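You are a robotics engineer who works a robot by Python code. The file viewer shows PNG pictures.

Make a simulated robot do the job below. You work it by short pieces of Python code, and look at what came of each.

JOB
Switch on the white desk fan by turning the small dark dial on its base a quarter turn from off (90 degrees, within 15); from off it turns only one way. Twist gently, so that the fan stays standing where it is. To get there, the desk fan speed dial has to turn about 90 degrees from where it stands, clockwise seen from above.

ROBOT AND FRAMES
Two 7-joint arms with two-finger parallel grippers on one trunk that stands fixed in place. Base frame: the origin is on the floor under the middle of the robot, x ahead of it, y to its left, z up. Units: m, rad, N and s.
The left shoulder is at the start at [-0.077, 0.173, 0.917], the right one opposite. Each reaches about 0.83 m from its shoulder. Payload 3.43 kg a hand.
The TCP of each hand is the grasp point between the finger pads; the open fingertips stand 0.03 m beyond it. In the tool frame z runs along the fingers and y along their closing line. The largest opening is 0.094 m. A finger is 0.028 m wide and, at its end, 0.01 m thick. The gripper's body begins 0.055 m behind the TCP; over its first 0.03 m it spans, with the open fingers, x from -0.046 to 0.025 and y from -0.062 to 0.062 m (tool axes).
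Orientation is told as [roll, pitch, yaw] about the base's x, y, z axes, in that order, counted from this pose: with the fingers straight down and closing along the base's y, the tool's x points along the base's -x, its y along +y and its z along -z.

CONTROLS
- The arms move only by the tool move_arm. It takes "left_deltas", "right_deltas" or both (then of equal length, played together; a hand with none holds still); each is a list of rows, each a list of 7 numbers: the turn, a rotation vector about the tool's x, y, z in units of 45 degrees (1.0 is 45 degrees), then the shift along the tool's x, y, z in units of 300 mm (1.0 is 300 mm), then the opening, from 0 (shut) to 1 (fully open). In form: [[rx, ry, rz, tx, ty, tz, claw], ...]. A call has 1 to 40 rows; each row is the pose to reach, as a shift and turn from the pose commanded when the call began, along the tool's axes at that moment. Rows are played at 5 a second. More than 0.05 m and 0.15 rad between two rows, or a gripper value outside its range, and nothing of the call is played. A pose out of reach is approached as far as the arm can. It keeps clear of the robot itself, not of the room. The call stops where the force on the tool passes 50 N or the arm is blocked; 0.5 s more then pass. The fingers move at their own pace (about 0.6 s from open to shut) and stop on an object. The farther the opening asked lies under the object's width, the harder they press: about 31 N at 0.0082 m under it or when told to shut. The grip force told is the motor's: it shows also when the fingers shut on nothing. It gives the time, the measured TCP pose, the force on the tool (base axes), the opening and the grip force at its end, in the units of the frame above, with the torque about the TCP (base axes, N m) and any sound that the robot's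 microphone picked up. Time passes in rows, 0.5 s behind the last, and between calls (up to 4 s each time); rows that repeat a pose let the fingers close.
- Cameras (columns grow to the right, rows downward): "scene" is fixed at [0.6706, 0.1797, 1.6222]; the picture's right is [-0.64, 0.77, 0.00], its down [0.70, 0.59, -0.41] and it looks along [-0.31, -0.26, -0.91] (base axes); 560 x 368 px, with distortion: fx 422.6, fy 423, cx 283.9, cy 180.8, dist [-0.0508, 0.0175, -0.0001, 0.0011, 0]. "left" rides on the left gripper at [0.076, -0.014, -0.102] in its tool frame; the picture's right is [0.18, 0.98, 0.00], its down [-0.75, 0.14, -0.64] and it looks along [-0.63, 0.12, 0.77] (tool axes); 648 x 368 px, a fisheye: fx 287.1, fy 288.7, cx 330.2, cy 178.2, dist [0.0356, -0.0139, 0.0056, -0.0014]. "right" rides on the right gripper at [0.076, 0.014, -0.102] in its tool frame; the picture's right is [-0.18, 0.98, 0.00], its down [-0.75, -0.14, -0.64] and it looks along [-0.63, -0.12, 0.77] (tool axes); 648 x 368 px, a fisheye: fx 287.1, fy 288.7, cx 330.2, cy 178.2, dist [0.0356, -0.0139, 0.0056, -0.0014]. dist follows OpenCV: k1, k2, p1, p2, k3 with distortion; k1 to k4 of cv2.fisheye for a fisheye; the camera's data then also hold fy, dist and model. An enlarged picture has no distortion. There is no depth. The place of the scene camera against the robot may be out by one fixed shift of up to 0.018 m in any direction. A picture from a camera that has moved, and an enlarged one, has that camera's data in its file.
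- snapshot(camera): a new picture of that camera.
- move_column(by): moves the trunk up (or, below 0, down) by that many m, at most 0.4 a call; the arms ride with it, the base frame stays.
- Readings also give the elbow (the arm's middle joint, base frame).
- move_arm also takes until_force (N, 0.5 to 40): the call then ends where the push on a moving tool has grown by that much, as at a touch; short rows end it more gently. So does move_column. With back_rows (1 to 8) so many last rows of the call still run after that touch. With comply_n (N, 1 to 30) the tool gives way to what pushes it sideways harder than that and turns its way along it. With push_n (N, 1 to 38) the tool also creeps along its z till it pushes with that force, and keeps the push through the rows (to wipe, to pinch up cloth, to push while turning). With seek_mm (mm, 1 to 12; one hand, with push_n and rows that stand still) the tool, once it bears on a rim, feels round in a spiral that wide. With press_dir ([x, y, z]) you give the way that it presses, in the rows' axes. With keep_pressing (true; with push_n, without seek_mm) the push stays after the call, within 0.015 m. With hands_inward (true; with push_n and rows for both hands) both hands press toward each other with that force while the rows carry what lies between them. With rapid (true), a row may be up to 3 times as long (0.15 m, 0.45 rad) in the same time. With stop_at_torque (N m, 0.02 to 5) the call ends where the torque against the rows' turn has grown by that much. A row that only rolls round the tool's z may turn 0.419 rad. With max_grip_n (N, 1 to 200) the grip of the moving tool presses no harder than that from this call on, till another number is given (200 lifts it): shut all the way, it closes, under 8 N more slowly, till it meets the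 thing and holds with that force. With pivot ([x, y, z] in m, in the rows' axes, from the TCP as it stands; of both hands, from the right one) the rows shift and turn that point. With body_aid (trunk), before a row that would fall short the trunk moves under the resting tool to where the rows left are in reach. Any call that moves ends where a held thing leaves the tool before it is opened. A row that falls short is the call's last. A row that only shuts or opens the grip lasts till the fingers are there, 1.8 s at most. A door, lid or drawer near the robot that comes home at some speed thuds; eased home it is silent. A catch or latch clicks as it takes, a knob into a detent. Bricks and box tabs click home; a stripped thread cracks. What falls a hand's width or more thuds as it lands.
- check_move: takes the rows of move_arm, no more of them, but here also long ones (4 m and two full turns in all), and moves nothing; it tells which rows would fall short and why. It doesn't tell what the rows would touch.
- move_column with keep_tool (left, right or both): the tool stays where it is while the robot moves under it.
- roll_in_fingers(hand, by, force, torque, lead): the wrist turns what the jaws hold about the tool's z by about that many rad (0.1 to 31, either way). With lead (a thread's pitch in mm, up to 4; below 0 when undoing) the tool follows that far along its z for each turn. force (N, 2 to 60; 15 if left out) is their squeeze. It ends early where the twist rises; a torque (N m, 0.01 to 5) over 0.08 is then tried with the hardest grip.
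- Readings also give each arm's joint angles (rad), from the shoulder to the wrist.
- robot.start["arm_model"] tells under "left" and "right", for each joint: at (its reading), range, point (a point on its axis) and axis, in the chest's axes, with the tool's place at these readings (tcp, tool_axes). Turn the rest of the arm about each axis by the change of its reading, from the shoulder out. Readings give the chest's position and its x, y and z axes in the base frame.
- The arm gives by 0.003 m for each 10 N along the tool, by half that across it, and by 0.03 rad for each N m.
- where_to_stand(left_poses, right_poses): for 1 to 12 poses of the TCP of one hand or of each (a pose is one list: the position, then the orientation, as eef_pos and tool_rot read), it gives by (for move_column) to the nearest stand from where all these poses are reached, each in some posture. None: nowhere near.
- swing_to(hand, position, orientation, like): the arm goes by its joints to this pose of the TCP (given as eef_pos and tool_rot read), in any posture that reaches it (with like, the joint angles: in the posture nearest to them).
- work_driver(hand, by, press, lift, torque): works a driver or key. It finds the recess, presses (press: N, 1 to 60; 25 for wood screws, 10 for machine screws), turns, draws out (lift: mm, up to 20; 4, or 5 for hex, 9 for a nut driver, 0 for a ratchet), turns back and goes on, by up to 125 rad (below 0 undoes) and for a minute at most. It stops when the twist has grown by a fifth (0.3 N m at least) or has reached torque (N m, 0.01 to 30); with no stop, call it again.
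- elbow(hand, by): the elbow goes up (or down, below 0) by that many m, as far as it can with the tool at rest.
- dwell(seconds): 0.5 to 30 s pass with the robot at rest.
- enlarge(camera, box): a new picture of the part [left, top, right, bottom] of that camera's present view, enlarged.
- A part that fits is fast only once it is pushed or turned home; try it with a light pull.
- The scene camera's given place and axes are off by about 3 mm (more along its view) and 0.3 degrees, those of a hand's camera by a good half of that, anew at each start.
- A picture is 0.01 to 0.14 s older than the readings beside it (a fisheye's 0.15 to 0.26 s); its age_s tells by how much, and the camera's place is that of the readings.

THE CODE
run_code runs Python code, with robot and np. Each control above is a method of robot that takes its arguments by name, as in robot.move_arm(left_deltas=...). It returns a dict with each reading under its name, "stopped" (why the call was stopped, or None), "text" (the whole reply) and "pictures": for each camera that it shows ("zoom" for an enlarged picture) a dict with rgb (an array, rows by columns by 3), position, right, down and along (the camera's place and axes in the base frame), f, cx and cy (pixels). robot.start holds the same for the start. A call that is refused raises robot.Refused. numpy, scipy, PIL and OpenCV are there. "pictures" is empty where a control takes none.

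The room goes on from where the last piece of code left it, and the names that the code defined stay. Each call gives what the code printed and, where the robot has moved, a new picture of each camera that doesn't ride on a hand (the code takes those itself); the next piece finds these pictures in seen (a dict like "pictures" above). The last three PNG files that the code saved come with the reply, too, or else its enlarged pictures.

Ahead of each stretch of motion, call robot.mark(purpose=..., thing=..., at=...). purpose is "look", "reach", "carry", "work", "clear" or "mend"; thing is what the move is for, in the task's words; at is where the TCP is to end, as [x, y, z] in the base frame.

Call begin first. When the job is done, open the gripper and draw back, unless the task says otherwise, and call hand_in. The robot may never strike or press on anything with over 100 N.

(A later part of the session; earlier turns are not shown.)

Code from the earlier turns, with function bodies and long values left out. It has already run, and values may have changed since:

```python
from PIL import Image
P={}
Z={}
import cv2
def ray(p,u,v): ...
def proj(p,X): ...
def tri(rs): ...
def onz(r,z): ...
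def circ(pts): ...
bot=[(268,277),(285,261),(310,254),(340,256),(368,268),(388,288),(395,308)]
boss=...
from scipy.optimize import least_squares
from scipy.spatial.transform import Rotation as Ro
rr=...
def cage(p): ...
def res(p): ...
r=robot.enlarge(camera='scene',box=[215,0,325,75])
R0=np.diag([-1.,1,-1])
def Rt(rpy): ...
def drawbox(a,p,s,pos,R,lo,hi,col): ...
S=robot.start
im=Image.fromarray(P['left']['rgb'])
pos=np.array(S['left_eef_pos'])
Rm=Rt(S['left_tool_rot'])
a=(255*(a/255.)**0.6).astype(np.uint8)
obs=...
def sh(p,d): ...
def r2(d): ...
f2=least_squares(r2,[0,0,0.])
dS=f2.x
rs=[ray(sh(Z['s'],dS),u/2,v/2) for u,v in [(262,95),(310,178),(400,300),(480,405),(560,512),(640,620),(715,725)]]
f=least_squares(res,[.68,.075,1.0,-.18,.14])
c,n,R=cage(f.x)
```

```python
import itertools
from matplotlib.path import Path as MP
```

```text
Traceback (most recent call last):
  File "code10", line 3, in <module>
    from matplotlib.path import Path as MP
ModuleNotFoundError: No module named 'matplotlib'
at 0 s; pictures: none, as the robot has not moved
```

```python
import itertools
def Rtool(head,tilt):  # degrees; heading of fingers, tilt from straight down
    return Ro.from_euler('xyz',[0,-np.radians(tilt),np.radians(head)]).as_matrix()@R0
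def rpy(Rm): return Ro.from_matrix(Rm@R0.T).as_euler('xyz')
def boxpts(lo,hi,n=6): return np.array(list(itertools.product(*[np.linspace(a,b,n) for a,b in zip(lo,hi)])))
def cyl(r,z0,z1): return np.array([(r*np.cos(t),r*np.sin(t),z) for t in np.linspace(0,6.28,24) for z in np.linspace(z0,z1,6)])
def hand(w):
    d={'rail':boxpts((-.025,-.048,-.11),(.025,.048,-.055)),'block':boxpts((-.046,-.017,-.09),(-.025,.017,-.055)),
       'wrist':np.r_[cyl(.04,-.105,-.17),cyl(.055,-.17,-.25)]}
    d['fing']=np.concatenate([boxpts((-.014,s*w/2,0),(.014,s*(w/2+.01),.03)) for s in(1,-1)]+[boxpts((-.016,s*w/2,-.055),(.016,s*(w/2+.015),0.005)) for s in(1,-1)])
    return d
prof=np.array([(0,0),(.03,0),(.03,.14),(.005,.153),(-.005,.153),(-.027,.14),(-.038,.127),(-.047,.096),(-.053,.044),(-.056,0)],np.float32)*1000
def cdist(X,c,n,prof=prof):
    a=(X-c)@n; r=np.linalg.norm(X-c-np.outer(a,n),axis=1)
    return np.array([-cv2.pointPolygonTest(prof,(float(x*1000),float(y*1000)),True) for x,y in zip(a,r)])/1000
D=np.array([.645,.083,.777])  # dial axis on boss top
def grasp(D,head,tilt,fw=.004,up=.003):
    Rm=Rtool(head,tilt);h=np.radians(head)
    corner=D+np.array([fw*np.cos(h),fw*np.sin(h),up])
    return corner-Rm@np.array([.014,0,.03]),Rm
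for tilt in [45,50,55,60,65,70]:
    for head in [33,-12,-57]:
        p,Rm=grasp(D,head,tilt)
        print(tilt,head,p,{k:round(cdist(p+v@Rm.T,c,n).min(),3) for k,v in hand(.045).items()},'cam z',round((p+Rm@[.076,-.014,-.102])[2]-.74,3))
    ps=[list(grasp(D,h,tilt)[0])+list(rpy(Rtool(h,tilt))) for h in [33,10,-12,-35,-57]]
    print(robot.where_to_stand(left_poses=ps)['text'])
```

```text
45 33 [0.6389 0.079  0.8111] {'rail': np.float64(-0.006), 'block': np.float64(-0.007), 'wrist': np.float64(0.017), 'fing': np.float64(0.006)} cam z 0.089
45 -12 [0.6378 0.0845 0.8111] {'rail': np.float64(0.026), 'block': np.float64(0.008), 'wrist': np.float64(0.042), 'fing': np.float64(0.026)} cam z 0.089
45 -57 [0.641  0.0891 0.8111] {'rail': np.float64(-0.006), 'block': np.float64(-0.007), 'wrist': np.float64(0.017), 'fing': np.float64(0.006)} cam z 0.089
by: None
50 33 [0.6366 0.0776 0.81  ] {'rail': np.float64(0.002), 'block': np.float64(0.0), 'wrist': np.float64(0.027), 'fing': np.float64(0.012)} cam z 0.077
50 -12 [0.6352 0.0851 0.81  ] {'rail': np.float64(0.035), 'block': np.float64(0.017), 'wrist': np.float64(0.054), 'fing': np.float64(0.03)} cam z 0.077
50 -57 [0.6396 0.0914 0.81  ] {'rail': np.float64(0.001), 'block': np.float64(0.0), 'wrist': np.float64(0.026), 'fing': np.float64(0.012)} cam z 0.077
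by: None
55 33 [0.6345 0.0762 0.8087] {'rail': np.float64(0.009), 'block': np.float64(0.007), 'wrist': np.float64(0.037), 'fing': np.float64(0.018)} cam z 0.065
55 -12 [0.6327 0.0856 0.8087] {'rail': np.float64(0.043), 'block': np.float64(0.026), 'wrist': np.float64(0.066), 'fing': np.float64(0.033)} cam z 0.065
55 -57 [0.6382 0.0935 0.8087] {'rail': np.float64(0.009), 'block': np.float64(0.007), 'wrist': np.float64(0.036), 'fing': np.float64(0.018)} cam z 0.065
by: None
60 33 [0.6324 0.0748 0.8071] {'rail': np.float64(0.017), 'block': np.float64(0.014), 'wrist': np.float64(0.046), 'fing': np.float64(0.022)} cam z 0.052
60 -12 [0.6303 0.0861 0.8071] {'rail': np.float64(0.05), 'block': np.float64(0.035), 'wrist': np.float64(0.077), 'fing': np.float64(0.036)} cam z 0.052
60 -57 [0.6368 0.0956 0.8071] {'rail': np.float64(0.017), 'block': np.float64(0.014), 'wrist': np.float64(0.046), 'fing': np.float64(0.022)} cam z 0.052
by: None
65 33 [0.6305 0.0736 0.8054] {'rail': np.float64(0.025), 'block': np.float64(0.022), 'wrist': np.float64(0.055), 'fing': np.float64(0.025)} cam z 0.04
65 -12 [0.6281 0.0866 0.8054] {'rail': np.float64(0.058), 'block': np.float64(0.044), 'wrist': np.float64(0.087), 'fing': np.float64(0.037)} cam z 0.04
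65 -57 [0.6356 0.0975 0.8054] {'rail': np.float64(0.024), 'block': np.float64(0.021), 'wrist': np.float64(0.055), 'fing': np.float64(0.025)} cam z 0.04
by: None
70 33 [0.6287 0.0724 0.8034] {'rail': np.float64(0.032), 'block': np.float64(0.029), 'wrist': np.float64(0.064), 'fing': np.float64(0.027)} cam z 0.027
70 -12 [0.626  0.087  0.8034] {'rail': np.float64(0.065), 'block': np.float64(0.053), 'wrist': np.float64(0.097), 'fing': np.float64(0.038)} cam z 0.027
70 -57 [0.6344 0.0993 0.8034] {'rail': np.float64(0.032), 'block': np.float64(0.028), 'wrist': np.float64(0.064), 'fing': np.float64(0.027)} cam z 0.027
by: None
at 0 s; pictures: scene
```

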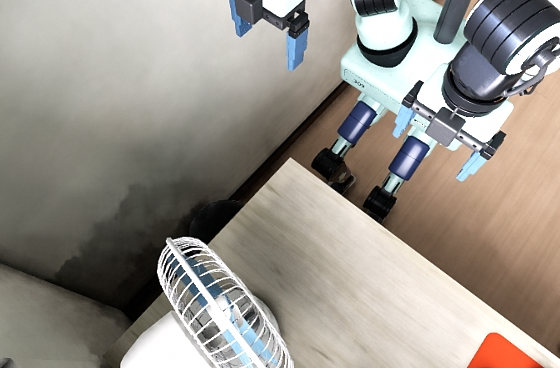

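```python
for hnd in ['left','right']:
  for tilt in [55,62,68]:
    o=[]
    for h in [70,60,50,40,30,10,-10,-20,-30,-40,-50,-60]:
        p,Rm=grasp(D,h,tilt)
        r=robot.where_to_stand(**{hnd+'_poses':[[float(x) for x in list(p)+list(rpy(Rm))]]})
        o.append((h,r.get('by')))
    print(hnd,tilt,o)
print(r)
```

```text
left 55 [(70, None), (60, None), (50, None), (40, None), (30, 0.1), (10, 0.1), (-10, 0.1), (-20, 0.1), (-30, 0.1), (-40, 0.1), (-50, 0.1), (-60, None)]
left 62 [(70, None), (60, None), (50, None), (40, None), (30, 0.1), (10, 0.1), (-10, 0.1), (-20, 0.1), (-30, 0.1), (-40, 0.1), (-50, 0.1), (-60, None)]
left 68 [(70, None), (60, None), (50, None), (40, None), (30, 0.1), (10, 0.1), (-10, 0.1), (-20, 0.1), (-30, 0.1), (-40, 0.1), (-50, 0.1), (-60, None)]
right 55 [(70, None), (60, None), (50, None), (40, 0.1), (30, 0.1), (10, 0.1), (-10, None), (-20, None), (-30, None), (-40, None), (-50, None), (-60, None)]
right 62 [(70, None), (60, None), (50, 0.1), (40, 0.1), (30, 0.1), (10, 0.1), (-10, 0.1), (-20, None), (-30, None), (-40, None), (-50, None), (-60, None)]
right 68 [(70, None), (60, None), (50, 0.1), (40, 0.1), (30, 0.1), (10, 0.1), (-10, 0.1), (-20, None), (-30, None), (-40, None), (-50, None), (-60, None)]
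{'stopped': None, 'text': 'by: None', 'by': None, 'pictures': {}}
at 0 s; pictures: scene
```

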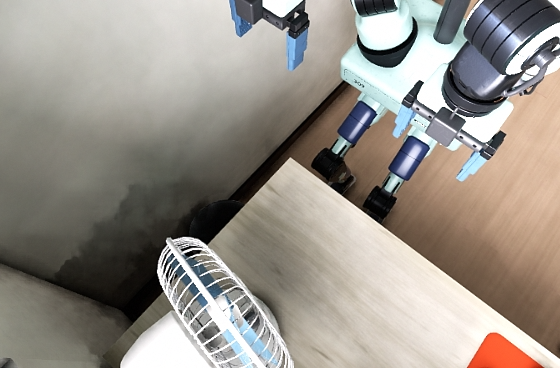

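```python
AM=S['arm_model']
def fk(q,hnd='left',chest=None):
    m=AM[hnd];Rm=np.eye(3);t=np.zeros(3);pts=[]
    for i in range(7):
        ax=np.array(m['axis'][i]);ax=ax/np.linalg.norm(ax);pt=np.array(m['point'][i])
        pts.append(Rm@pt+t)
        Ri=Ro.from_rotvec(ax*(q[i]-m['at'][i])).as_matrix()
        t=t+Rm@(pt-Ri@pt);Rm=Rm@Ri
    cp,ca=chest if chest is not None else (np.array(S['chest position']),np.array(S['chest axes']).T)
    return cp+ca@(Rm@np.array(m['tcp'])+t),ca@Rm@np.array(m['tool_axes']).T,np.array([cp+ca@x for x in pts])
print(fk(AM['left']['at']))
def ik(p,Rm,q0,hnd='left',chest=None,w=.002):
    rg=np.array(AM[hnd]['range'])
    def r(q):
        a,b,_=fk(q,hnd,chest);return np.r_[a-p,.3*Ro.from_matrix(b@Rm.T).as_rotvec(),w*(q-q0)]
    f=least_squares(r,np.clip(q0,rg[:,0]+1e-3,rg[:,1]-1e-3),bounds=(rg[:,0],rg[:,1]));return f.x,np.linalg.norm(f.fun[:6])
q=np.array(AM['left']['at'])
for h in [45,40,33,20,0,-20,-40,-50,-57]:
    p,Rm=grasp(D,h,60);q,e=ik(p,Rm,q);print(h,q,round(e,4),fk(q)[2][3])
def row(p0,Ra,p,Rm,op):
    return [float(x) for x in list(Ro.from_matrix(Ra.T@Rm).as_rotvec()/(np.pi/4))+list(Ra.T@(p-p0)/.3)+[op]]
p0=np.array(S['left_eef_pos']);Ra=Rt(S['left_tool_rot'])
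p,Rm=grasp(D,33,60)
rows=[row(p0,Ra,p-Rm[:,2]*.12,Rm,.6)]+[row(p0,Ra,*grasp(D,h,60),.6) for h in [33,20,0,-20,-40,-50,-57]]
print(robot.check_move(left_deltas=rows)['text'])
```

```text
(array([0.3258, 0.1603, 1.1243]), array([[-1.    , -0.0011, -0.0011],
       [-0.0011,  1.    , -0.0018],
       [ 0.0011, -0.0018, -1.    ]]), array([[-0.105 ,  0.119 ,  0.7716],
       [-0.0775,  0.1732,  0.9175],
       [-0.0431,  0.1983,  1.0044],
       [ 0.0664,  0.2378,  1.201 ],
       [ 0.1462,  0.2252,  1.2626],
       [ 0.3261,  0.1607,  1.3292],
       [ 0.326 ,  0.1605,  1.2593]]))
45 [-0.4497  1.4425 -0.4249  0.2316 -1.0264  1.1335  1.4746] 0.0038 [0.2252 0.0567 0.9139]
40 [-0.4013  1.5237 -0.3928  0.0349 -0.9968  1.1248  1.323 ] 0.0064 [0.2247 0.0604 0.8836]
33 [-0.3861  1.5144 -0.3689  0.0349 -0.9781  1.0397  1.2307] 0.0234 [0.2265 0.0649 0.8845]
20 [-0.3456  1.4886 -0.293   0.0349 -0.9136  0.8737  1.0022] 0.0513 [0.2308 0.0768 0.8874]
0 [-0.2385  1.4292 -0.0195  0.0349 -0.6655  0.6517  0.355 ] 0.0779 [0.2389 0.1057 0.8944]
-20 [-0.0921  1.3809  0.3975  0.0349 -0.2756  0.6968 -0.5644] 0.073 [0.2449 0.1425 0.8994]
-40 [ 0.0124  1.3636  0.6098  0.0349 -0.0724  0.9407 -1.0952] 0.0397 [0.2463 0.171  0.8985]
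-50 [ 0.0441  1.3591  0.6571  0.0349 -0.0267  1.0657 -1.251 ] 0.0169 [0.2462 0.1802 0.8977]
-57 [ 0.0662  1.3491  0.6794  0.0543 -0.007   1.14   -1.3385] 0.0 [0.2461 0.1875 0.899 ]
every row is in reach
at 0 s; pictures: scene
```

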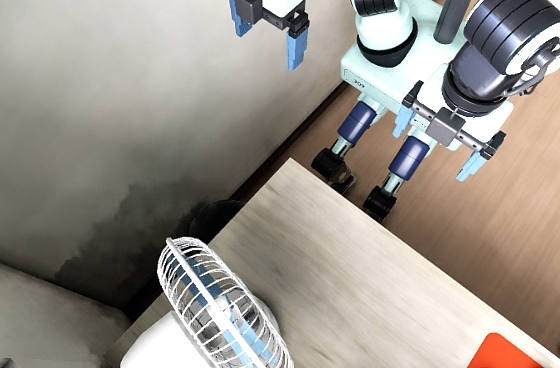

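```python
from scipy.spatial.transform import Slerp
def interp(pa,Ra_,pb,Rb,n_,ease=True):
    sl=Slerp([0,1],Ro.from_matrix([Ra_,Rb]));o=[]
    for i in range(1,n_+1):
        s=i/n_
        if ease: s=s*s*(3-2*s)
        o.append((pa+(pb-pa)*s,sl(s).as_matrix()))
    return o
pg,Rg=grasp(D,33,60)
pre=pg-Rg[:,2]*.12
path=interp(p0,Ra,pre,Rg,14)+interp(pre,Rg,pg,Rg,4)+[grasp(D,h,60) for h in np.linspace(33,-60,17)[1:]]
q=np.array(AM['left']['at'])
for p,Rm in path:
    q,e=ik(p,Rm,q,w=.01);pts=fk(q)[2];print(p,q.round(2),round(e,4),pts[3].round(2),pts[5].round(2))
print(robot.check_move(left_deltas=[row(p0,Ra,p,Rm,.6) for p,Rm in path])['text'])
for hh in [-62,-65,-70,-75]:
    print(hh,robot.check_move(left_deltas=[row(p0,Ra,p,Rm,.6) for p,Rm in path+[grasp(D,hh,60)]])['text'])
```

```text
[0.3293 0.158  1.1202] [-0.42  0.2   0.11  1.04 -0.45  1.88  0.36] 0.0 [0.07 0.24 1.2 ] [0.33 0.16 1.33]
[0.3382 0.1522 1.1097] [-0.43  0.19  0.11  1.09 -0.47  1.8   0.4 ] 0.0001 [0.06 0.24 1.2 ] [0.33 0.15 1.31]
[0.352  0.1433 1.0936] [-0.44  0.19  0.11  1.17 -0.51  1.69  0.47] 0.0001 [0.06 0.24 1.2 ] [0.33 0.14 1.3 ]
[0.3696 0.132  1.073 ] [-0.45  0.19  0.11  1.26 -0.57  1.55  0.57] 0.0002 [0.06 0.24 1.2 ] [0.33 0.12 1.27]
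[0.39   0.1187 1.049 ] [-0.47  0.21  0.1   1.34 -0.65  1.41  0.69] 0.0002 [0.07 0.23 1.2 ] [0.33 0.1  1.24]
[0.4124 0.1043 1.0228] [-0.49  0.25  0.08  1.42 -0.77  1.27  0.85] 0.0002 [0.08 0.22 1.2 ] [0.34 0.07 1.21]
[0.4357 0.0892 0.9955] [-0.53  0.31  0.05  1.48 -0.91  1.16  1.04] 0.0002 [0.09 0.21 1.19] [0.34 0.05 1.17]
[0.459  0.0741 0.9682] [-0.57  0.4   0.01  1.5  -1.07  1.08  1.25] 0.0002 [0.11 0.19 1.18] [0.35 0.02 1.13]
[0.4814 0.0596 0.942 ] [-0.6   0.5  -0.05  1.5  -1.22  1.03  1.45] 0.0002 [0.13 0.17 1.17] [ 0.36 -0.    1.09]
[0.5018 0.0464 0.918 ] [-0.63  0.6  -0.1   1.47 -1.34  1.01  1.63] 0.0002 [0.14 0.14 1.15] [ 0.37 -0.03  1.05]
[0.5194 0.035  0.8974] [-0.65  0.71 -0.14  1.41 -1.43  1.02  1.78] 0.0001 [0.16 0.12 1.13] [ 0.38 -0.05  1.02]
[0.5331 0.0261 0.8813] [-0.66  0.8  -0.17  1.35 -1.49  1.03  1.87] 0.0001 [0.17 0.1  1.12] [ 0.39 -0.06  0.99]
[0.5421 0.0203 0.8709] [-0.67  0.86 -0.19  1.3  -1.52  1.04  1.93] 0.0001 [0.17 0.09 1.1 ] [ 0.39 -0.07  0.98]
[0.5453 0.0182 0.8671] [-0.67  0.88 -0.19  1.29 -1.53  1.05  1.94] 0.0 [0.18 0.08 1.1 ] [ 0.4  -0.08  0.97]
[0.5589 0.0271 0.8577] [-0.64  0.91 -0.2   1.24 -1.53  1.02  1.93] 0.0001 [0.18 0.08 1.09] [ 0.41 -0.07  0.96]
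[0.5889 0.0465 0.8371] [-0.56  0.99 -0.2   1.11 -1.53  0.96  1.88] 0.0002 [0.2  0.09 1.06] [ 0.44 -0.05  0.94]
[0.6188 0.066  0.8165] [-0.48  1.08 -0.19  0.95 -1.51  0.91  1.8 ] 0.0003 [0.22 0.09 1.03] [ 0.47 -0.03  0.92]
[0.6324 0.0748 0.8071] [-0.44  1.13 -0.18  0.85 -1.49  0.9   1.75] 0.0002 [0.22 0.09 1.01] [ 0.48 -0.02  0.91]
[0.6317 0.0762 0.8071] [-0.44  1.06 -0.2   0.99 -1.57  0.78  1.8 ] 0.0003 [0.22 0.1  1.03] [ 0.47 -0.01  0.91]
[0.631  0.0775 0.8071] [-0.43  1.   -0.21  1.09 -1.67  0.68  1.85] 0.0003 [0.22 0.11 1.04] [0.47 0.01 0.91]
[0.6306 0.079  0.8071] [-0.42  0.95 -0.22  1.17 -1.78  0.57  1.9 ] 0.0003 [0.21 0.13 1.05] [0.46 0.03 0.91]
[0.6302 0.0805 0.8071] [-0.4   0.91 -0.22  1.23 -1.92  0.47  1.97] 0.0003 [0.21 0.14 1.06] [0.46 0.05 0.91]
[0.6301 0.082  0.8071] [-0.35  0.88 -0.18  1.27 -2.08  0.39  2.03] 0.0004 [0.21 0.15 1.06] [0.45 0.07 0.91]
[0.63   0.0835 0.8071] [-0.27  0.85 -0.11  1.3  -2.26  0.32  2.08] 0.0004 [0.21 0.17 1.07] [0.45 0.09 0.91]
[0.6302 0.085  0.8071] [-0.17  0.83  0.    1.3  -2.42  0.26  2.1 ] 0.0004 [0.21 0.2  1.06] [0.45 0.11 0.91]
[0.6304 0.0865 0.8071] [-0.07  0.82  0.13  1.3  -2.55  0.19  2.09] 0.0004 [0.21 0.22 1.06] [0.46 0.13 0.91]
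[0.6309 0.088  0.8071] [ 0.04  0.83  0.25  1.27 -2.65  0.1   2.04] 0.0003 [0.21 0.24 1.05] [0.46 0.15 0.91]
[0.6314 0.0894 0.8071] [ 0.12  0.85  0.35  1.22 -2.71 -0.01  1.97] 0.0002 [0.21 0.26 1.03] [0.47 0.16 0.91]
[0.6322 0.0907 0.8071] [ 0.17  0.88  0.41  1.16 -2.75 -0.14  1.9 ] 0.0002 [0.22 0.27 1.02] [0.48 0.18 0.91]
[0.633  0.092  0.8071] [ 0.2   0.92  0.45  1.08 -2.78 -0.28  1.84] 0.0002 [0.22 0.27 1.01] [0.49 0.2  0.91]
[0.634  0.0931 0.8071] [ 0.21  0.96  0.47  0.97 -2.8  -0.43  1.8 ] 0.0002 [0.22 0.27 1.  ] [0.5  0.21 0.91]
[0.635  0.0942 0.8071] [ 0.2   1.02  0.47  0.82 -2.82 -0.61  1.76] 0.0004 [0.23 0.26 0.98] [0.52 0.23 0.91]
[0.6362 0.0951 0.8071] [ 0.18  1.11  0.46  0.61 -2.85 -0.81  1.74] 0.0007 [0.24 0.25 0.96] [0.53 0.24 0.91]
[0.6375 0.096  0.8071] [ 0.12  1.24  0.44  0.29 -2.86 -1.06  1.72] 0.0061 [0.24 0.22 0.92] [0.54 0.25 0.91]
every row is in reach
-62 left hand would fall short: row 35 (row 35: the arm is stretched; short by 0.002 m and 0.07 rad; the last pose is in reach with the trunk moved by 0.1 m; with body_aid the robot looks for a place from which the rows are in reach)
-65 left hand would fall short: row 35 (row 35: the arm is stretched; short by 0.003 m and 0.122 rad; no clear posture reaches the last pose from here; it does with the tool turned by [0.105, -0.244, 0.454] rad about the base axes; with body_aid the robot looks for a place from which the rows are in reach)
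-70 left hand would fall short: row 35 (row 35: the arm is stretched; short by 0.005 m and 0.192 rad; no clear posture reaches the last pose from here; it does with the tool turned by [0.087, -0.244, 0.454] rad about the base axes; with body_aid the robot looks for a place from which the rows are in reach)
-75 left hand would fall short: row 35 (row 35: the arm is stretched; short by 0.007 m and 0.297 rad; no clear posture reaches the last pose from here; with body_aid the robot looks for a place from which the rows are in reach)
at 0 s; pictures: scene
```

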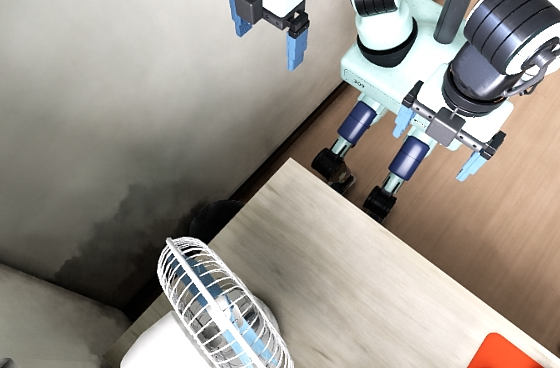

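```python
def ik_e(p,Rm,q0,ez,ey=None):
    rg=np.array(AM['left']['range'])
    def r(q):
        a,b,pts=fk(q);return np.r_[a-p,.3*Ro.from_matrix(b@Rm.T).as_rotvec(),.0005*(q-q0),.1*(pts[3][2]-ez)]
    f=least_squares(r,q0,bounds=(rg[:,0],rg[:,1]));return f.x,np.linalg.norm(f.fun[:6])
for ez in [1.0,.96,.92,.88]:
    qm,e=ik_e(*grasp(D,-5,62),np.array([.3,1.3,1.2,1.3,-.5,.6,1.]),ez)
    print('ez',ez,qm.round(2),round(e,4),fk(qm)[2][3])
    q=qm.copy()
    for h in np.linspace(-5,37,15): q,e=ik(*grasp(D,h,62),q,w=.01)
    for i,h in enumerate(np.linspace(37,-53,31)):
        q,e=ik(*grasp(D,h,62),q,w=.01)
        if i%5==0: print('   ',h,q.round(2),round(e,4),fk(q)[2][3].round(2))
```

```text
ez 1.0 [ 0.24  0.97  0.76  1.33 -2.38  0.61  1.55] 0.0 [0.2212 0.2692 0.9998]
    37.0 [-0.15  1.27  0.72  0.75 -2.23  1.28  1.65] 0.0 [0.24 0.13 0.95]
    22.0 [ 0.02  1.11  0.73  1.11 -2.29  1.1   1.68] 0.0001 [0.24 0.2  0.98]
    7.0 [ 0.15  1.02  0.76  1.28 -2.35  0.85  1.64] 0.0 [0.23 0.24 0.99]
    -8.0 [ 0.26  0.96  0.76  1.33 -2.37  0.54  1.52] 0.0001 [0.22 0.27 1.  ]
    -23.0 [ 0.26  0.9   0.61  1.27 -2.24  0.14  1.35] 0.0003 [0.21 0.28 1.01]
    -38.0 [ 0.14  0.9   0.28  1.08 -2.31 -0.34  1.47] 0.0002 [0.22 0.26 1.02]
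    -53.0 [ 0.11  1.06  0.18  0.69 -2.45 -0.79  1.56] 0.0003 [0.23 0.24 0.97]
ez 0.96 [ 0.36  1.1   1.04  1.33 -2.42  0.73  1.34] 0.0 [0.2228 0.2884 0.96  ]
    37.0 [-0.09  1.34  0.98  0.75 -2.45  1.35  1.58] 0.0 [0.24 0.14 0.93]
    22.0 [ 0.11  1.22  1.    1.11 -2.47  1.2   1.57] 0.0001 [0.24 0.21 0.94]
    7.0 [ 0.26  1.14  1.03  1.28 -2.47  0.96  1.48] 0.0 [0.23 0.26 0.95]
    -8.0 [ 0.38  1.09  1.04  1.33 -2.4   0.66  1.3 ] 0.0001 [0.22 0.29 0.96]
    -23.0 [ 0.39  1.    0.9   1.27 -2.05  0.28  0.94] 0.0006 [0.21 0.3  0.98]
    -38.0 [ 0.5   1.24  1.32  1.08 -1.25  0.47 -0.34] 0.0004 [0.21 0.32 0.91]
    -53.0 [ 0.39  1.38  1.59  0.69 -1.02  0.87 -0.98] 0.0004 [0.23 0.28 0.89]
ez 0.92 [ 0.42  1.23  1.27  1.33 -2.49  0.83  1.17] 0.0 [0.2227 0.2961 0.9201]
    37.0 [-0.05  1.41  1.2   0.75 -2.65  1.4   1.51] 0.0 [0.25 0.14 0.91]
    22.0 [ 0.17  1.33  1.23  1.11 -2.63  1.28  1.45] 0.0001 [0.24 0.21 0.91]
    7.0 [ 0.33  1.27  1.25  1.28 -2.58  1.05  1.33] 0.0 [0.23 0.27 0.92]
    -8.0 [ 0.44  1.22  1.27  1.33 -2.45  0.77  1.12] 0.0001 [0.22 0.3  0.92]
    -23.0 [ 0.49  1.16  1.2   1.27 -2.05  0.45  0.69] 0.0004 [0.21 0.32 0.94]
    -38.0 [ 0.52  1.3   1.44  1.08 -1.4   0.54 -0.3 ] 0.0004 [0.21 0.32 0.9 ]
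    -53.0 [ 0.39  1.41  1.69  0.69 -1.14  0.9  -0.95] 0.0004 [0.23 0.27 0.88]
ez 0.88 [ 0.45  1.38  1.47  1.33 -2.57  0.92  1.  ] 0.0 [0.2213 0.2939 0.8802]
    37.0 [-0.03  1.49  1.41  0.75 -2.85  1.43  1.43] 0.0 [0.24 0.14 0.89]
    22.0 [ 0.2   1.44  1.43  1.11 -2.8   1.33  1.33] 0.0001 [0.24 0.21 0.88]
    7.0 [ 0.36  1.4   1.46  1.28 -2.7   1.12  1.18] 0.0 [0.23 0.26 0.88]
    -8.0 [ 0.47  1.37  1.47  1.33 -2.52  0.86  0.95] 0.0001 [0.22 0.3  0.88]
    -23.0 [ 0.53  1.32  1.45  1.27 -2.13  0.6   0.52] 0.0003 [0.21 0.32 0.89]
    -38.0 [ 0.52  1.39  1.59  1.08 -1.56  0.63 -0.29] 0.0003 [0.21 0.31 0.87]
    -53.0 [ 0.38  1.45  1.8   0.69 -1.27  0.94 -0.93] 0.0004 [0.23 0.27 0.87]
at 0 s; pictures: none, as the robot has not moved
```

```python
H0,T0=36,62
pg,Rg=grasp(D,H0,T0)
pre=pg-Rg[:,2]*.085
ss=lambda s:(lambda t:t*t*(3-2*t))(np.clip(s,0,1))
N=18;path=[]
for i in range(1,N+1):
    s=i/N;a=ss(s)
    p=p0+(pre-p0)*np.array([a,a**1.3,a])
    path.append((p,Rtool(H0*a**1.5,T0*a),1+(0.56-1)*a))
q=np.array(AM['left']['at']);rf=np.array([.3395,-.075,1.102])
for p,Rm,o in path:
    q,e=ik(p,Rm,q,w=.01);pts=fk(q)[2]
    L=np.r_[np.linspace(pts[3],pts[5],20),np.linspace(pts[5],p,20)]
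    print(p,round(np.linalg.norm(L-rf,axis=1).min(),3),round(min(cdist(p+v@Rm.T,c,n).min() for v in hand(.094*o).values()),3))
rows=[row(p0,Ra,*x) for x in path]
ck=robot.check_move(left_deltas=rows);print(ck['text'])
if 'every row' in ck['text']:
    robot.mark(purpose='reach',thing='desk fan speed dial',at=[float(x) for x in pg])
    r=robot.move_arm(left_deltas=rows);print(r['text']);last=r
    cmd=(path[-1][0],path[-1][1])
    P1=robot.snapshot(camera='left')['pictures']['left']
    Image.fromarray(P1['rgb']).resize((1296,736),Image.LANCZOS).save('a.png')
    PR1=robot.snapshot(camera='right')['pictures']['right']
    Image.fromarray(PR1['rgb']).resize((1296,736),Image.LANCZOS).save('b.png')
```

```text
[0.3283 0.1598 1.1214] 0.236 0.284
[0.3345 0.1585 1.1144] 0.234 0.277
[0.3443 0.1557 1.1033] 0.231 0.267
[0.3571 0.1512 1.0889] 0.227 0.254
[0.3724 0.1452 1.0716] 0.221 0.233
[0.3897 0.1375 1.0519] 0.214 0.211
[0.4085 0.1285 1.0306] 0.203 0.187
[0.4284 0.1182 1.0082] 0.188 0.163
[0.4488 0.1071 0.9851] 0.167 0.138
[0.4691 0.0954 0.9621] 0.14 0.115
[0.489  0.0834 0.9396] 0.116 0.094
[0.5078 0.0717 0.9183] 0.104 0.074
[0.5251 0.0606 0.8987] 0.103 0.057
[0.5404 0.0505 0.8814] 0.106 0.045
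[0.5532 0.042  0.8669] 0.111 0.035
[0.563  0.0353 0.8559] 0.117 0.032
[0.5692 0.031  0.8488] 0.122 0.031
[0.5714 0.0295 0.8464] 0.124 0.031
every row is in reach
time_s: 4.0
left_eef_pos: [0.5711, 0.0303, 0.844]
left_tool_rot: [0.007, -1.08, 0.62]
left_contact_force: [-0.7, 0.3, -0.1]
left_wrist_torque: [0.0, 0.02, -0.04]
left_gripper_width: 0.0539
left_finger_force: 0.0
left_joint angles: [-0.646, 0.998, -0.258, 1.134, -1.491, 1.035, 1.934]
left_elbow: [0.1908, 0.067, 1.0617]
right_eef_pos: [0.3395, -0.1308, 1.1324]
right_tool_rot: [0.0, 0.002, 0.001]
right_contact_force: [0.0, -0.2, 0.2]
right_wrist_torque: [-0.02, 0.0, -0.01]
right_gripper_width: 0.094
right_finger_force: 0.0
right_joint angles: [-0.572, 0.314, -0.014, 0.846, -0.424, 1.97, 0.356]
right_elbow: [0.0923, -0.2067, 1.1922]
left joints allow a turn about the tool's z of: [4.887, -1.047]
trunk travel left (down, up): [-0.194, 0.142]
chest position: [-0.1069, -0.0002, 0.9231]
chest axes: [[0.9827, 0.0, -0.1851], [0.0, 1.0, 0.0], [0.1851, 0.0, 0.9827]]
at 4 s; pictures: scene, a.png, b.png
```

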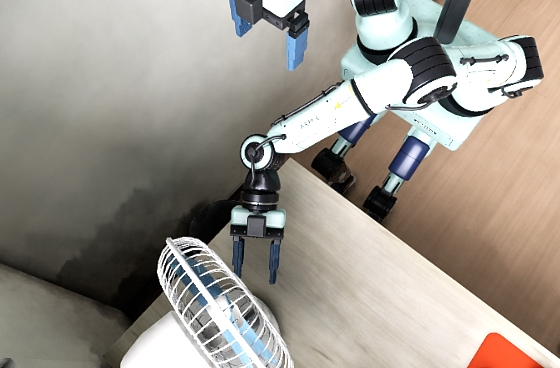

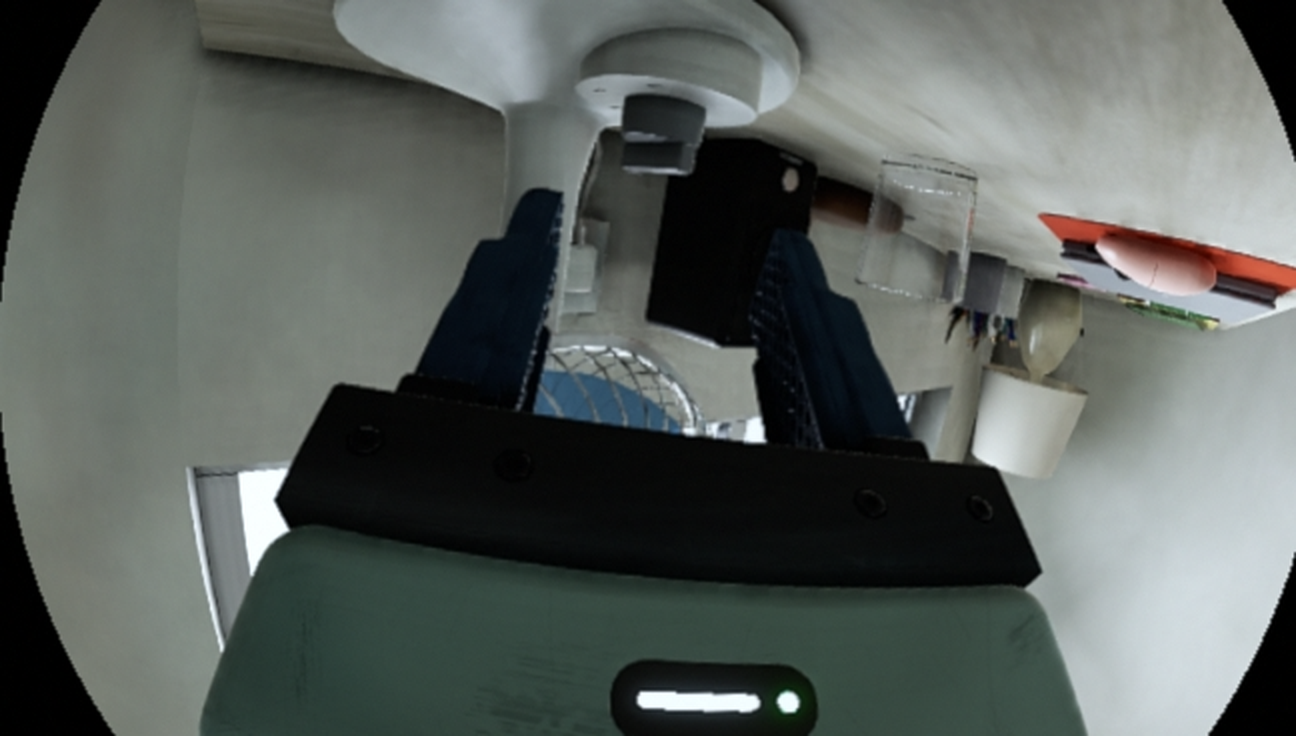

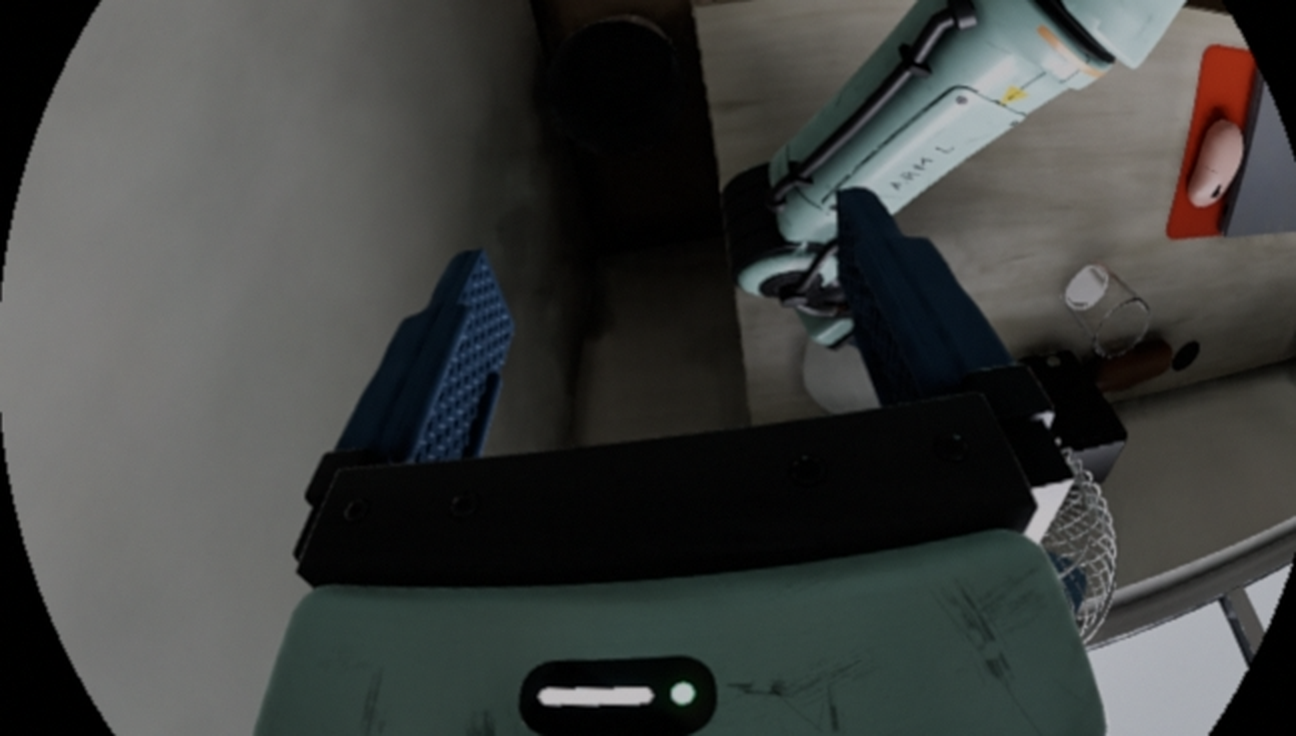

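```python
def show(p,name,s=2,g=.7,grid=True,fn=None):
    im=Image.fromarray(p['rgb']); a=np.array(im.resize((im.width*s,im.height*s),Image.LANCZOS))
    a=(255*(a/255.)**g).astype(np.uint8).copy()
    if grid:
        for x in range(0,a.shape[1],100):
            for y in range(0,a.shape[0],100): cv2.drawMarker(a,(x,y),(255,0,0),cv2.MARKER_CROSS,6,1)
    if fn: fn(a,p,s)
    Image.fromarray(a).save(name)
r=robot.enlarge(camera='left',box=[283,8,383,100]); Z['d1']=r['pictures']['zoom'];print(r['text'])
r=robot.enlarge(camera='left',box=[255,130,375,225]); Z['c1']=r['pictures']['zoom']
P1=robot.snapshot(camera='left')['pictures']['left']
print({k:v for k,v in Z['d1'].items() if k!='rgb'})
def dcage(a,p,s):
    t=np.linspace(0,2*np.pi,200);sv=np.array([-n[1],n[0],0])
    for aa,rr_ in [(0,R),(-.027,.138),(-.038,.125)]:
        X=c+aa*n+rr_*(np.cos(t)[:,None]*sv+np.sin(t)[:,None]*np.array([0,0,1.]))
        cv2.polylines(a,[(proj(p,X)*s).astype(np.int32)],False,(0,255,0),1)
show(Z['d1'],'a.png');show(Z['c1'],'b.png',fn=dcage)
```

```text
5.73 times; it has an f, cx and cy of its own
{'position': array([ 0.478 , -0.0564,  0.8256]), 'right': array([-0.6457,  0.7468, -0.1589]), 'down': array([-0.2532, -0.0132,  0.9674]), 'along': array([0.7204, 0.6648, 0.1977]), 'f': 1644.4, 'cx': 305.5, 'cy': 1100.8, 'age_s': 0.16}
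at 4 s; pictures: a.png, b.png
```

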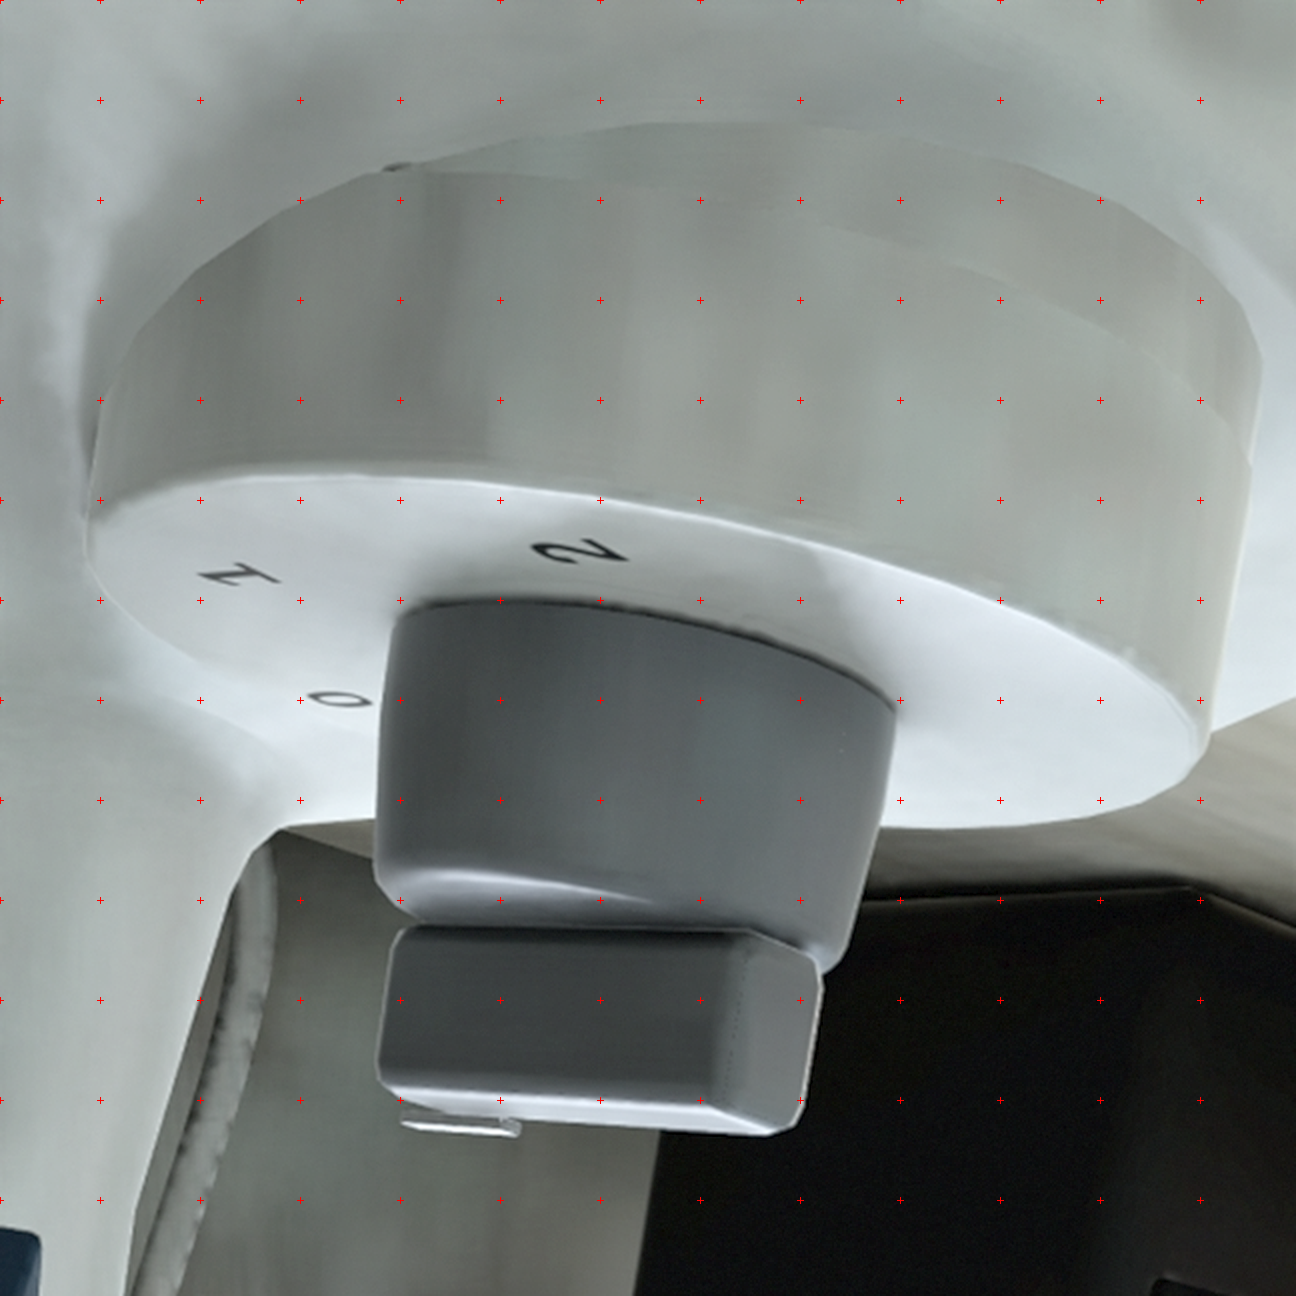

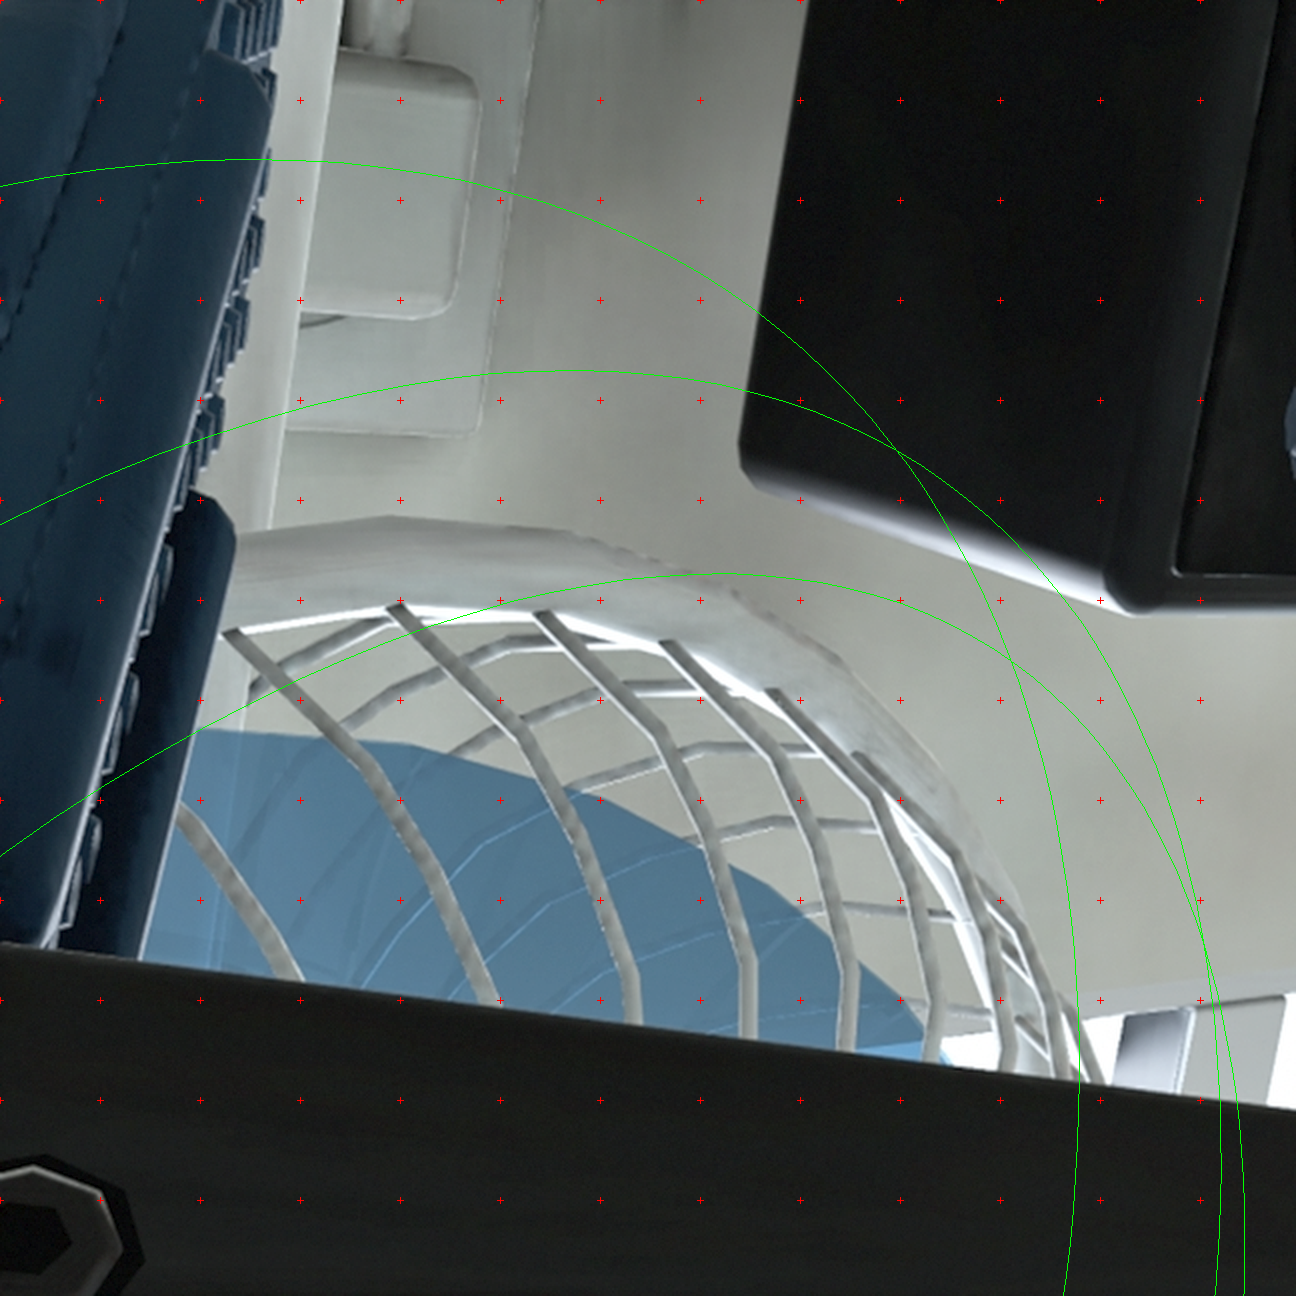

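```python
d1=Z['d1'];l2=Z['l2']
R1=lambda u,v:ray(d1,u/2,v/2)
T={}
for nm,a,b in [('2',(248,239),(580,551)),('1',(227,319),(238,575)),('mark',(300,408),(460,1130))]:
    T[nm]=tri([ray(l2,*a),R1(*b)]);print(nm,T[nm])
bot1=[(420,607),(460,601),(520,598),(600,605),(680,620),(760,641),(830,668),(880,696)]
boss1=[(110,512),(170,487),(250,476),(350,473),(480,481),(600,497),(720,520),(850,553),(1000,607),(1120,670),(1195,740),(1180,783),(1100,815),(1000,826),(900,827),(110,600),(160,645)]
def r3(x):
    o=[]
    for pts,fn,rad in [(bot,lambda u,v:ray(l2,u,v),x[3]),(boss,lambda u,v:ray(l2,u,v),x[4]),(bot1,R1,x[3]),(boss1,R1,x[4])]:
        t=np.linspace(0,2*np.pi,2000);X=np.c_[x[0]+rad*np.cos(t),x[1]+rad*np.sin(t),np.full(len(t),x[2])]
        for q in pts:
            oo,dd=fn(*q);sg=np.sign(np.linalg.norm(onz((oo,dd),x[2])[:2]-x[:2])-rad)
            o.append(sg*np.linalg.norm(np.cross(X-oo,dd),axis=1).min())
    return o
f3=least_squares(r3,[.645,.083,.777,.016,.034],x_scale=.01,diff_step=1e-4);print(f3.x,np.abs(f3.fun).max())
Dn=f3.x[:3]
for nm,uv in [('0',(338,700)),('1',(238,575)),('2',(580,551))]:
    q=onz(R1(*uv),Dn[2]+.0003)-Dn;print(nm,np.degrees(np.arctan2(q[1],q[0])),np.linalg.norm(q))
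# heights on the axis
for uv in [(377,865),(848,945),(380,1075),(800,1120),(392,630),(895,715)]:
    o,d=R1(*uv);t=((Dn-o)[:2]@d[:2])/(d[:2]@d[:2]);q=o+t*d;print(uv,q[2],np.cross(d,q-np.array([Dn[0],Dn[1],q[2]]))[2]/np.linalg.norm(d[:2]))
rr=[ray(Z['r2'],u/2,v/2) for u,v in [(640,940),(712,865),(742,780),(742,700),(720,615),(680,520),(620,440),(545,360),(470,290)]]+[ray(Z['c1'],u/2,v/2) for u,v in [(240,560),(390,535),(560,545),(720,600),(830,670),(950,810),(1040,980)]]
f=least_squares(res,[.68,.075,1.01,-.18,.14]);print(f.x,np.array(res(f.x)))
```

```text
2 (array([0.63  , 0.0624, 0.7742]), [0.0005, 0.0005])
1 (array([0.6561, 0.0578, 0.7743]), [0.0005, 0.0005])
mark (array([0.6566, 0.0804, 0.8015]), [0.0006, 0.0006])
[0.6467 0.0823 0.7742 0.016  0.0347] 0.0010566758939028358
0 -8.057255074064884 0.028446179886231077
1 -68.09488421431024 0.026600824805310223
2 -129.12954913870286 0.026044196049899885
(377, 865) 0.7879667674648068 -0.015467155838074668
(848, 945) 0.7877984402737335 0.014359585668017009
(380, 1075) 0.8002188797596478 -0.013485844281620245
(800, 1120) 0.7986007314592452 0.013175156891554829
(392, 630) 0.7744253289027385 -0.016519277320350047
(895, 715) 0.7740810662518053 0.014898199993099893
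[ 0.6724  0.0753  1.0041 -0.1802  0.1355] [ 0.0001  0.0012  0.0006  0.0002  0.0002  0.0005  0.0016 -0.0026 -0.0014
 -0.0003  0.0003  0.0006  0.0021  0.0008 -0.0005 -0.0001 -0.0008 -0.
  0.0001 -0.0002 -0.0004 -0.0009  0.0005 -0.0021  0.004 ]
at 4 s; pictures: none, as the robot has not moved
```

```python
c,n,R=cage(f.x)
prof2=prof.copy();prof2[:,1]*=.1385/.153
D=np.array([.647,.0819,.7742])
G=lambda h:grasp(D,h,T0,fw=.003,up=.0035)
for h in [36,-9,-54]:
    p,Rm=G(h);print(h,{k:round(float(cdist(p+v@Rm.T,c,n,prof2).min()),3) for k,v in hand(.05).items()})
pg,Rg=G(H0)
path=[(p,Rm,.53) for p,Rm in interp(cmd[0],cmd[1],pg,Rg,9)]
rows=[row(*cmd,*x) for x in path]
ck=robot.check_move(left_deltas=rows+[row(*cmd,*G(h),.53) for h in np.linspace(36,-56,24)[1:]]);print(ck['text'])
if 'every row' in ck['text']:
    robot.mark(purpose='reach',thing='desk fan speed dial',at=[float(x) for x in pg])
    r=robot.move_arm(left_deltas=rows);print(r['text'],pg,rpy(Rg));last=r
    cmd=(pg,Rg)
    P2=robot.snapshot(camera='left')['pictures']['left']
    def ddial(a,p,s):
        t=np.linspace(0,2*np.pi,100)
        for rad,z in [(.0157,0),(.0347,0),(.0149,.0137)]:
            X=D+np.c_[rad*np.cos(t),rad*np.sin(t),np.full(100,z)]
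            cv2.polylines(a,[(proj(p,X)*s).astype(np.int32)],False,(0,255,0),1)
    show(P2,'a.png',grid=False)
    Z['d2']=robot.enlarge(camera='left',box=[245,45,425,195])['pictures']['zoom']
    show(Z['d2'],'b.png',fn=ddial)
```

```text
36 {'rail': 0.037, 'block': 0.021, 'wrist': 0.048, 'fing': 0.044}
-9 {'rail': 0.056, 'block': 0.037, 'wrist': 0.075, 'fing': 0.057}
-54 {'rail': 0.04, 'block': 0.024, 'wrist': 0.051, 'fing': 0.046}
every row is in reach
time_s: 6.2
left_eef_pos: [0.6319, 0.0715, 0.8031]
left_tool_rot: [0.011, -1.079, 0.618]
left_contact_force: [-0.8, -0.2, -0.4]
left_wrist_torque: [-0.01, 0.0, 0.01]
left_gripper_width: 0.0498
left_finger_force: 0.0
left_joint angles: [-0.471, 1.192, -0.243, 0.775, -1.442, 0.939, 1.756]
left_elbow: [0.2246, 0.0739, 0.99]
right_eef_pos: [0.3395, -0.1308, 1.1324]
right_tool_rot: [0.0, 0.002, 0.001]
right_contact_force: [0.6, 0.6, -0.1]
right_wrist_torque: [0.0, 0.01, 0.0]
right_gripper_width: 0.094
right_finger_force: 0.0
right_joint angles: [-0.572, 0.314, -0.014, 0.846, -0.424, 1.97, 0.356]
right_elbow: [0.0923, -0.2067, 1.1922]
left joints allow a turn about the tool's z of: [4.712, -1.222]
trunk travel left (down, up): [-0.194, 0.142]
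chest position: [-0.1069, -0.0002, 0.9231]
chest axes: [[0.9827, 0.0, -0.1851], [0.0, 1.0, 0.0], [0.1851, 0.0, 0.9827]] [0.6333 0.072  0.8041] [ 0.     -1.0821  0.6283]
at 6 s; pictures: scene, a.png, b.png
```

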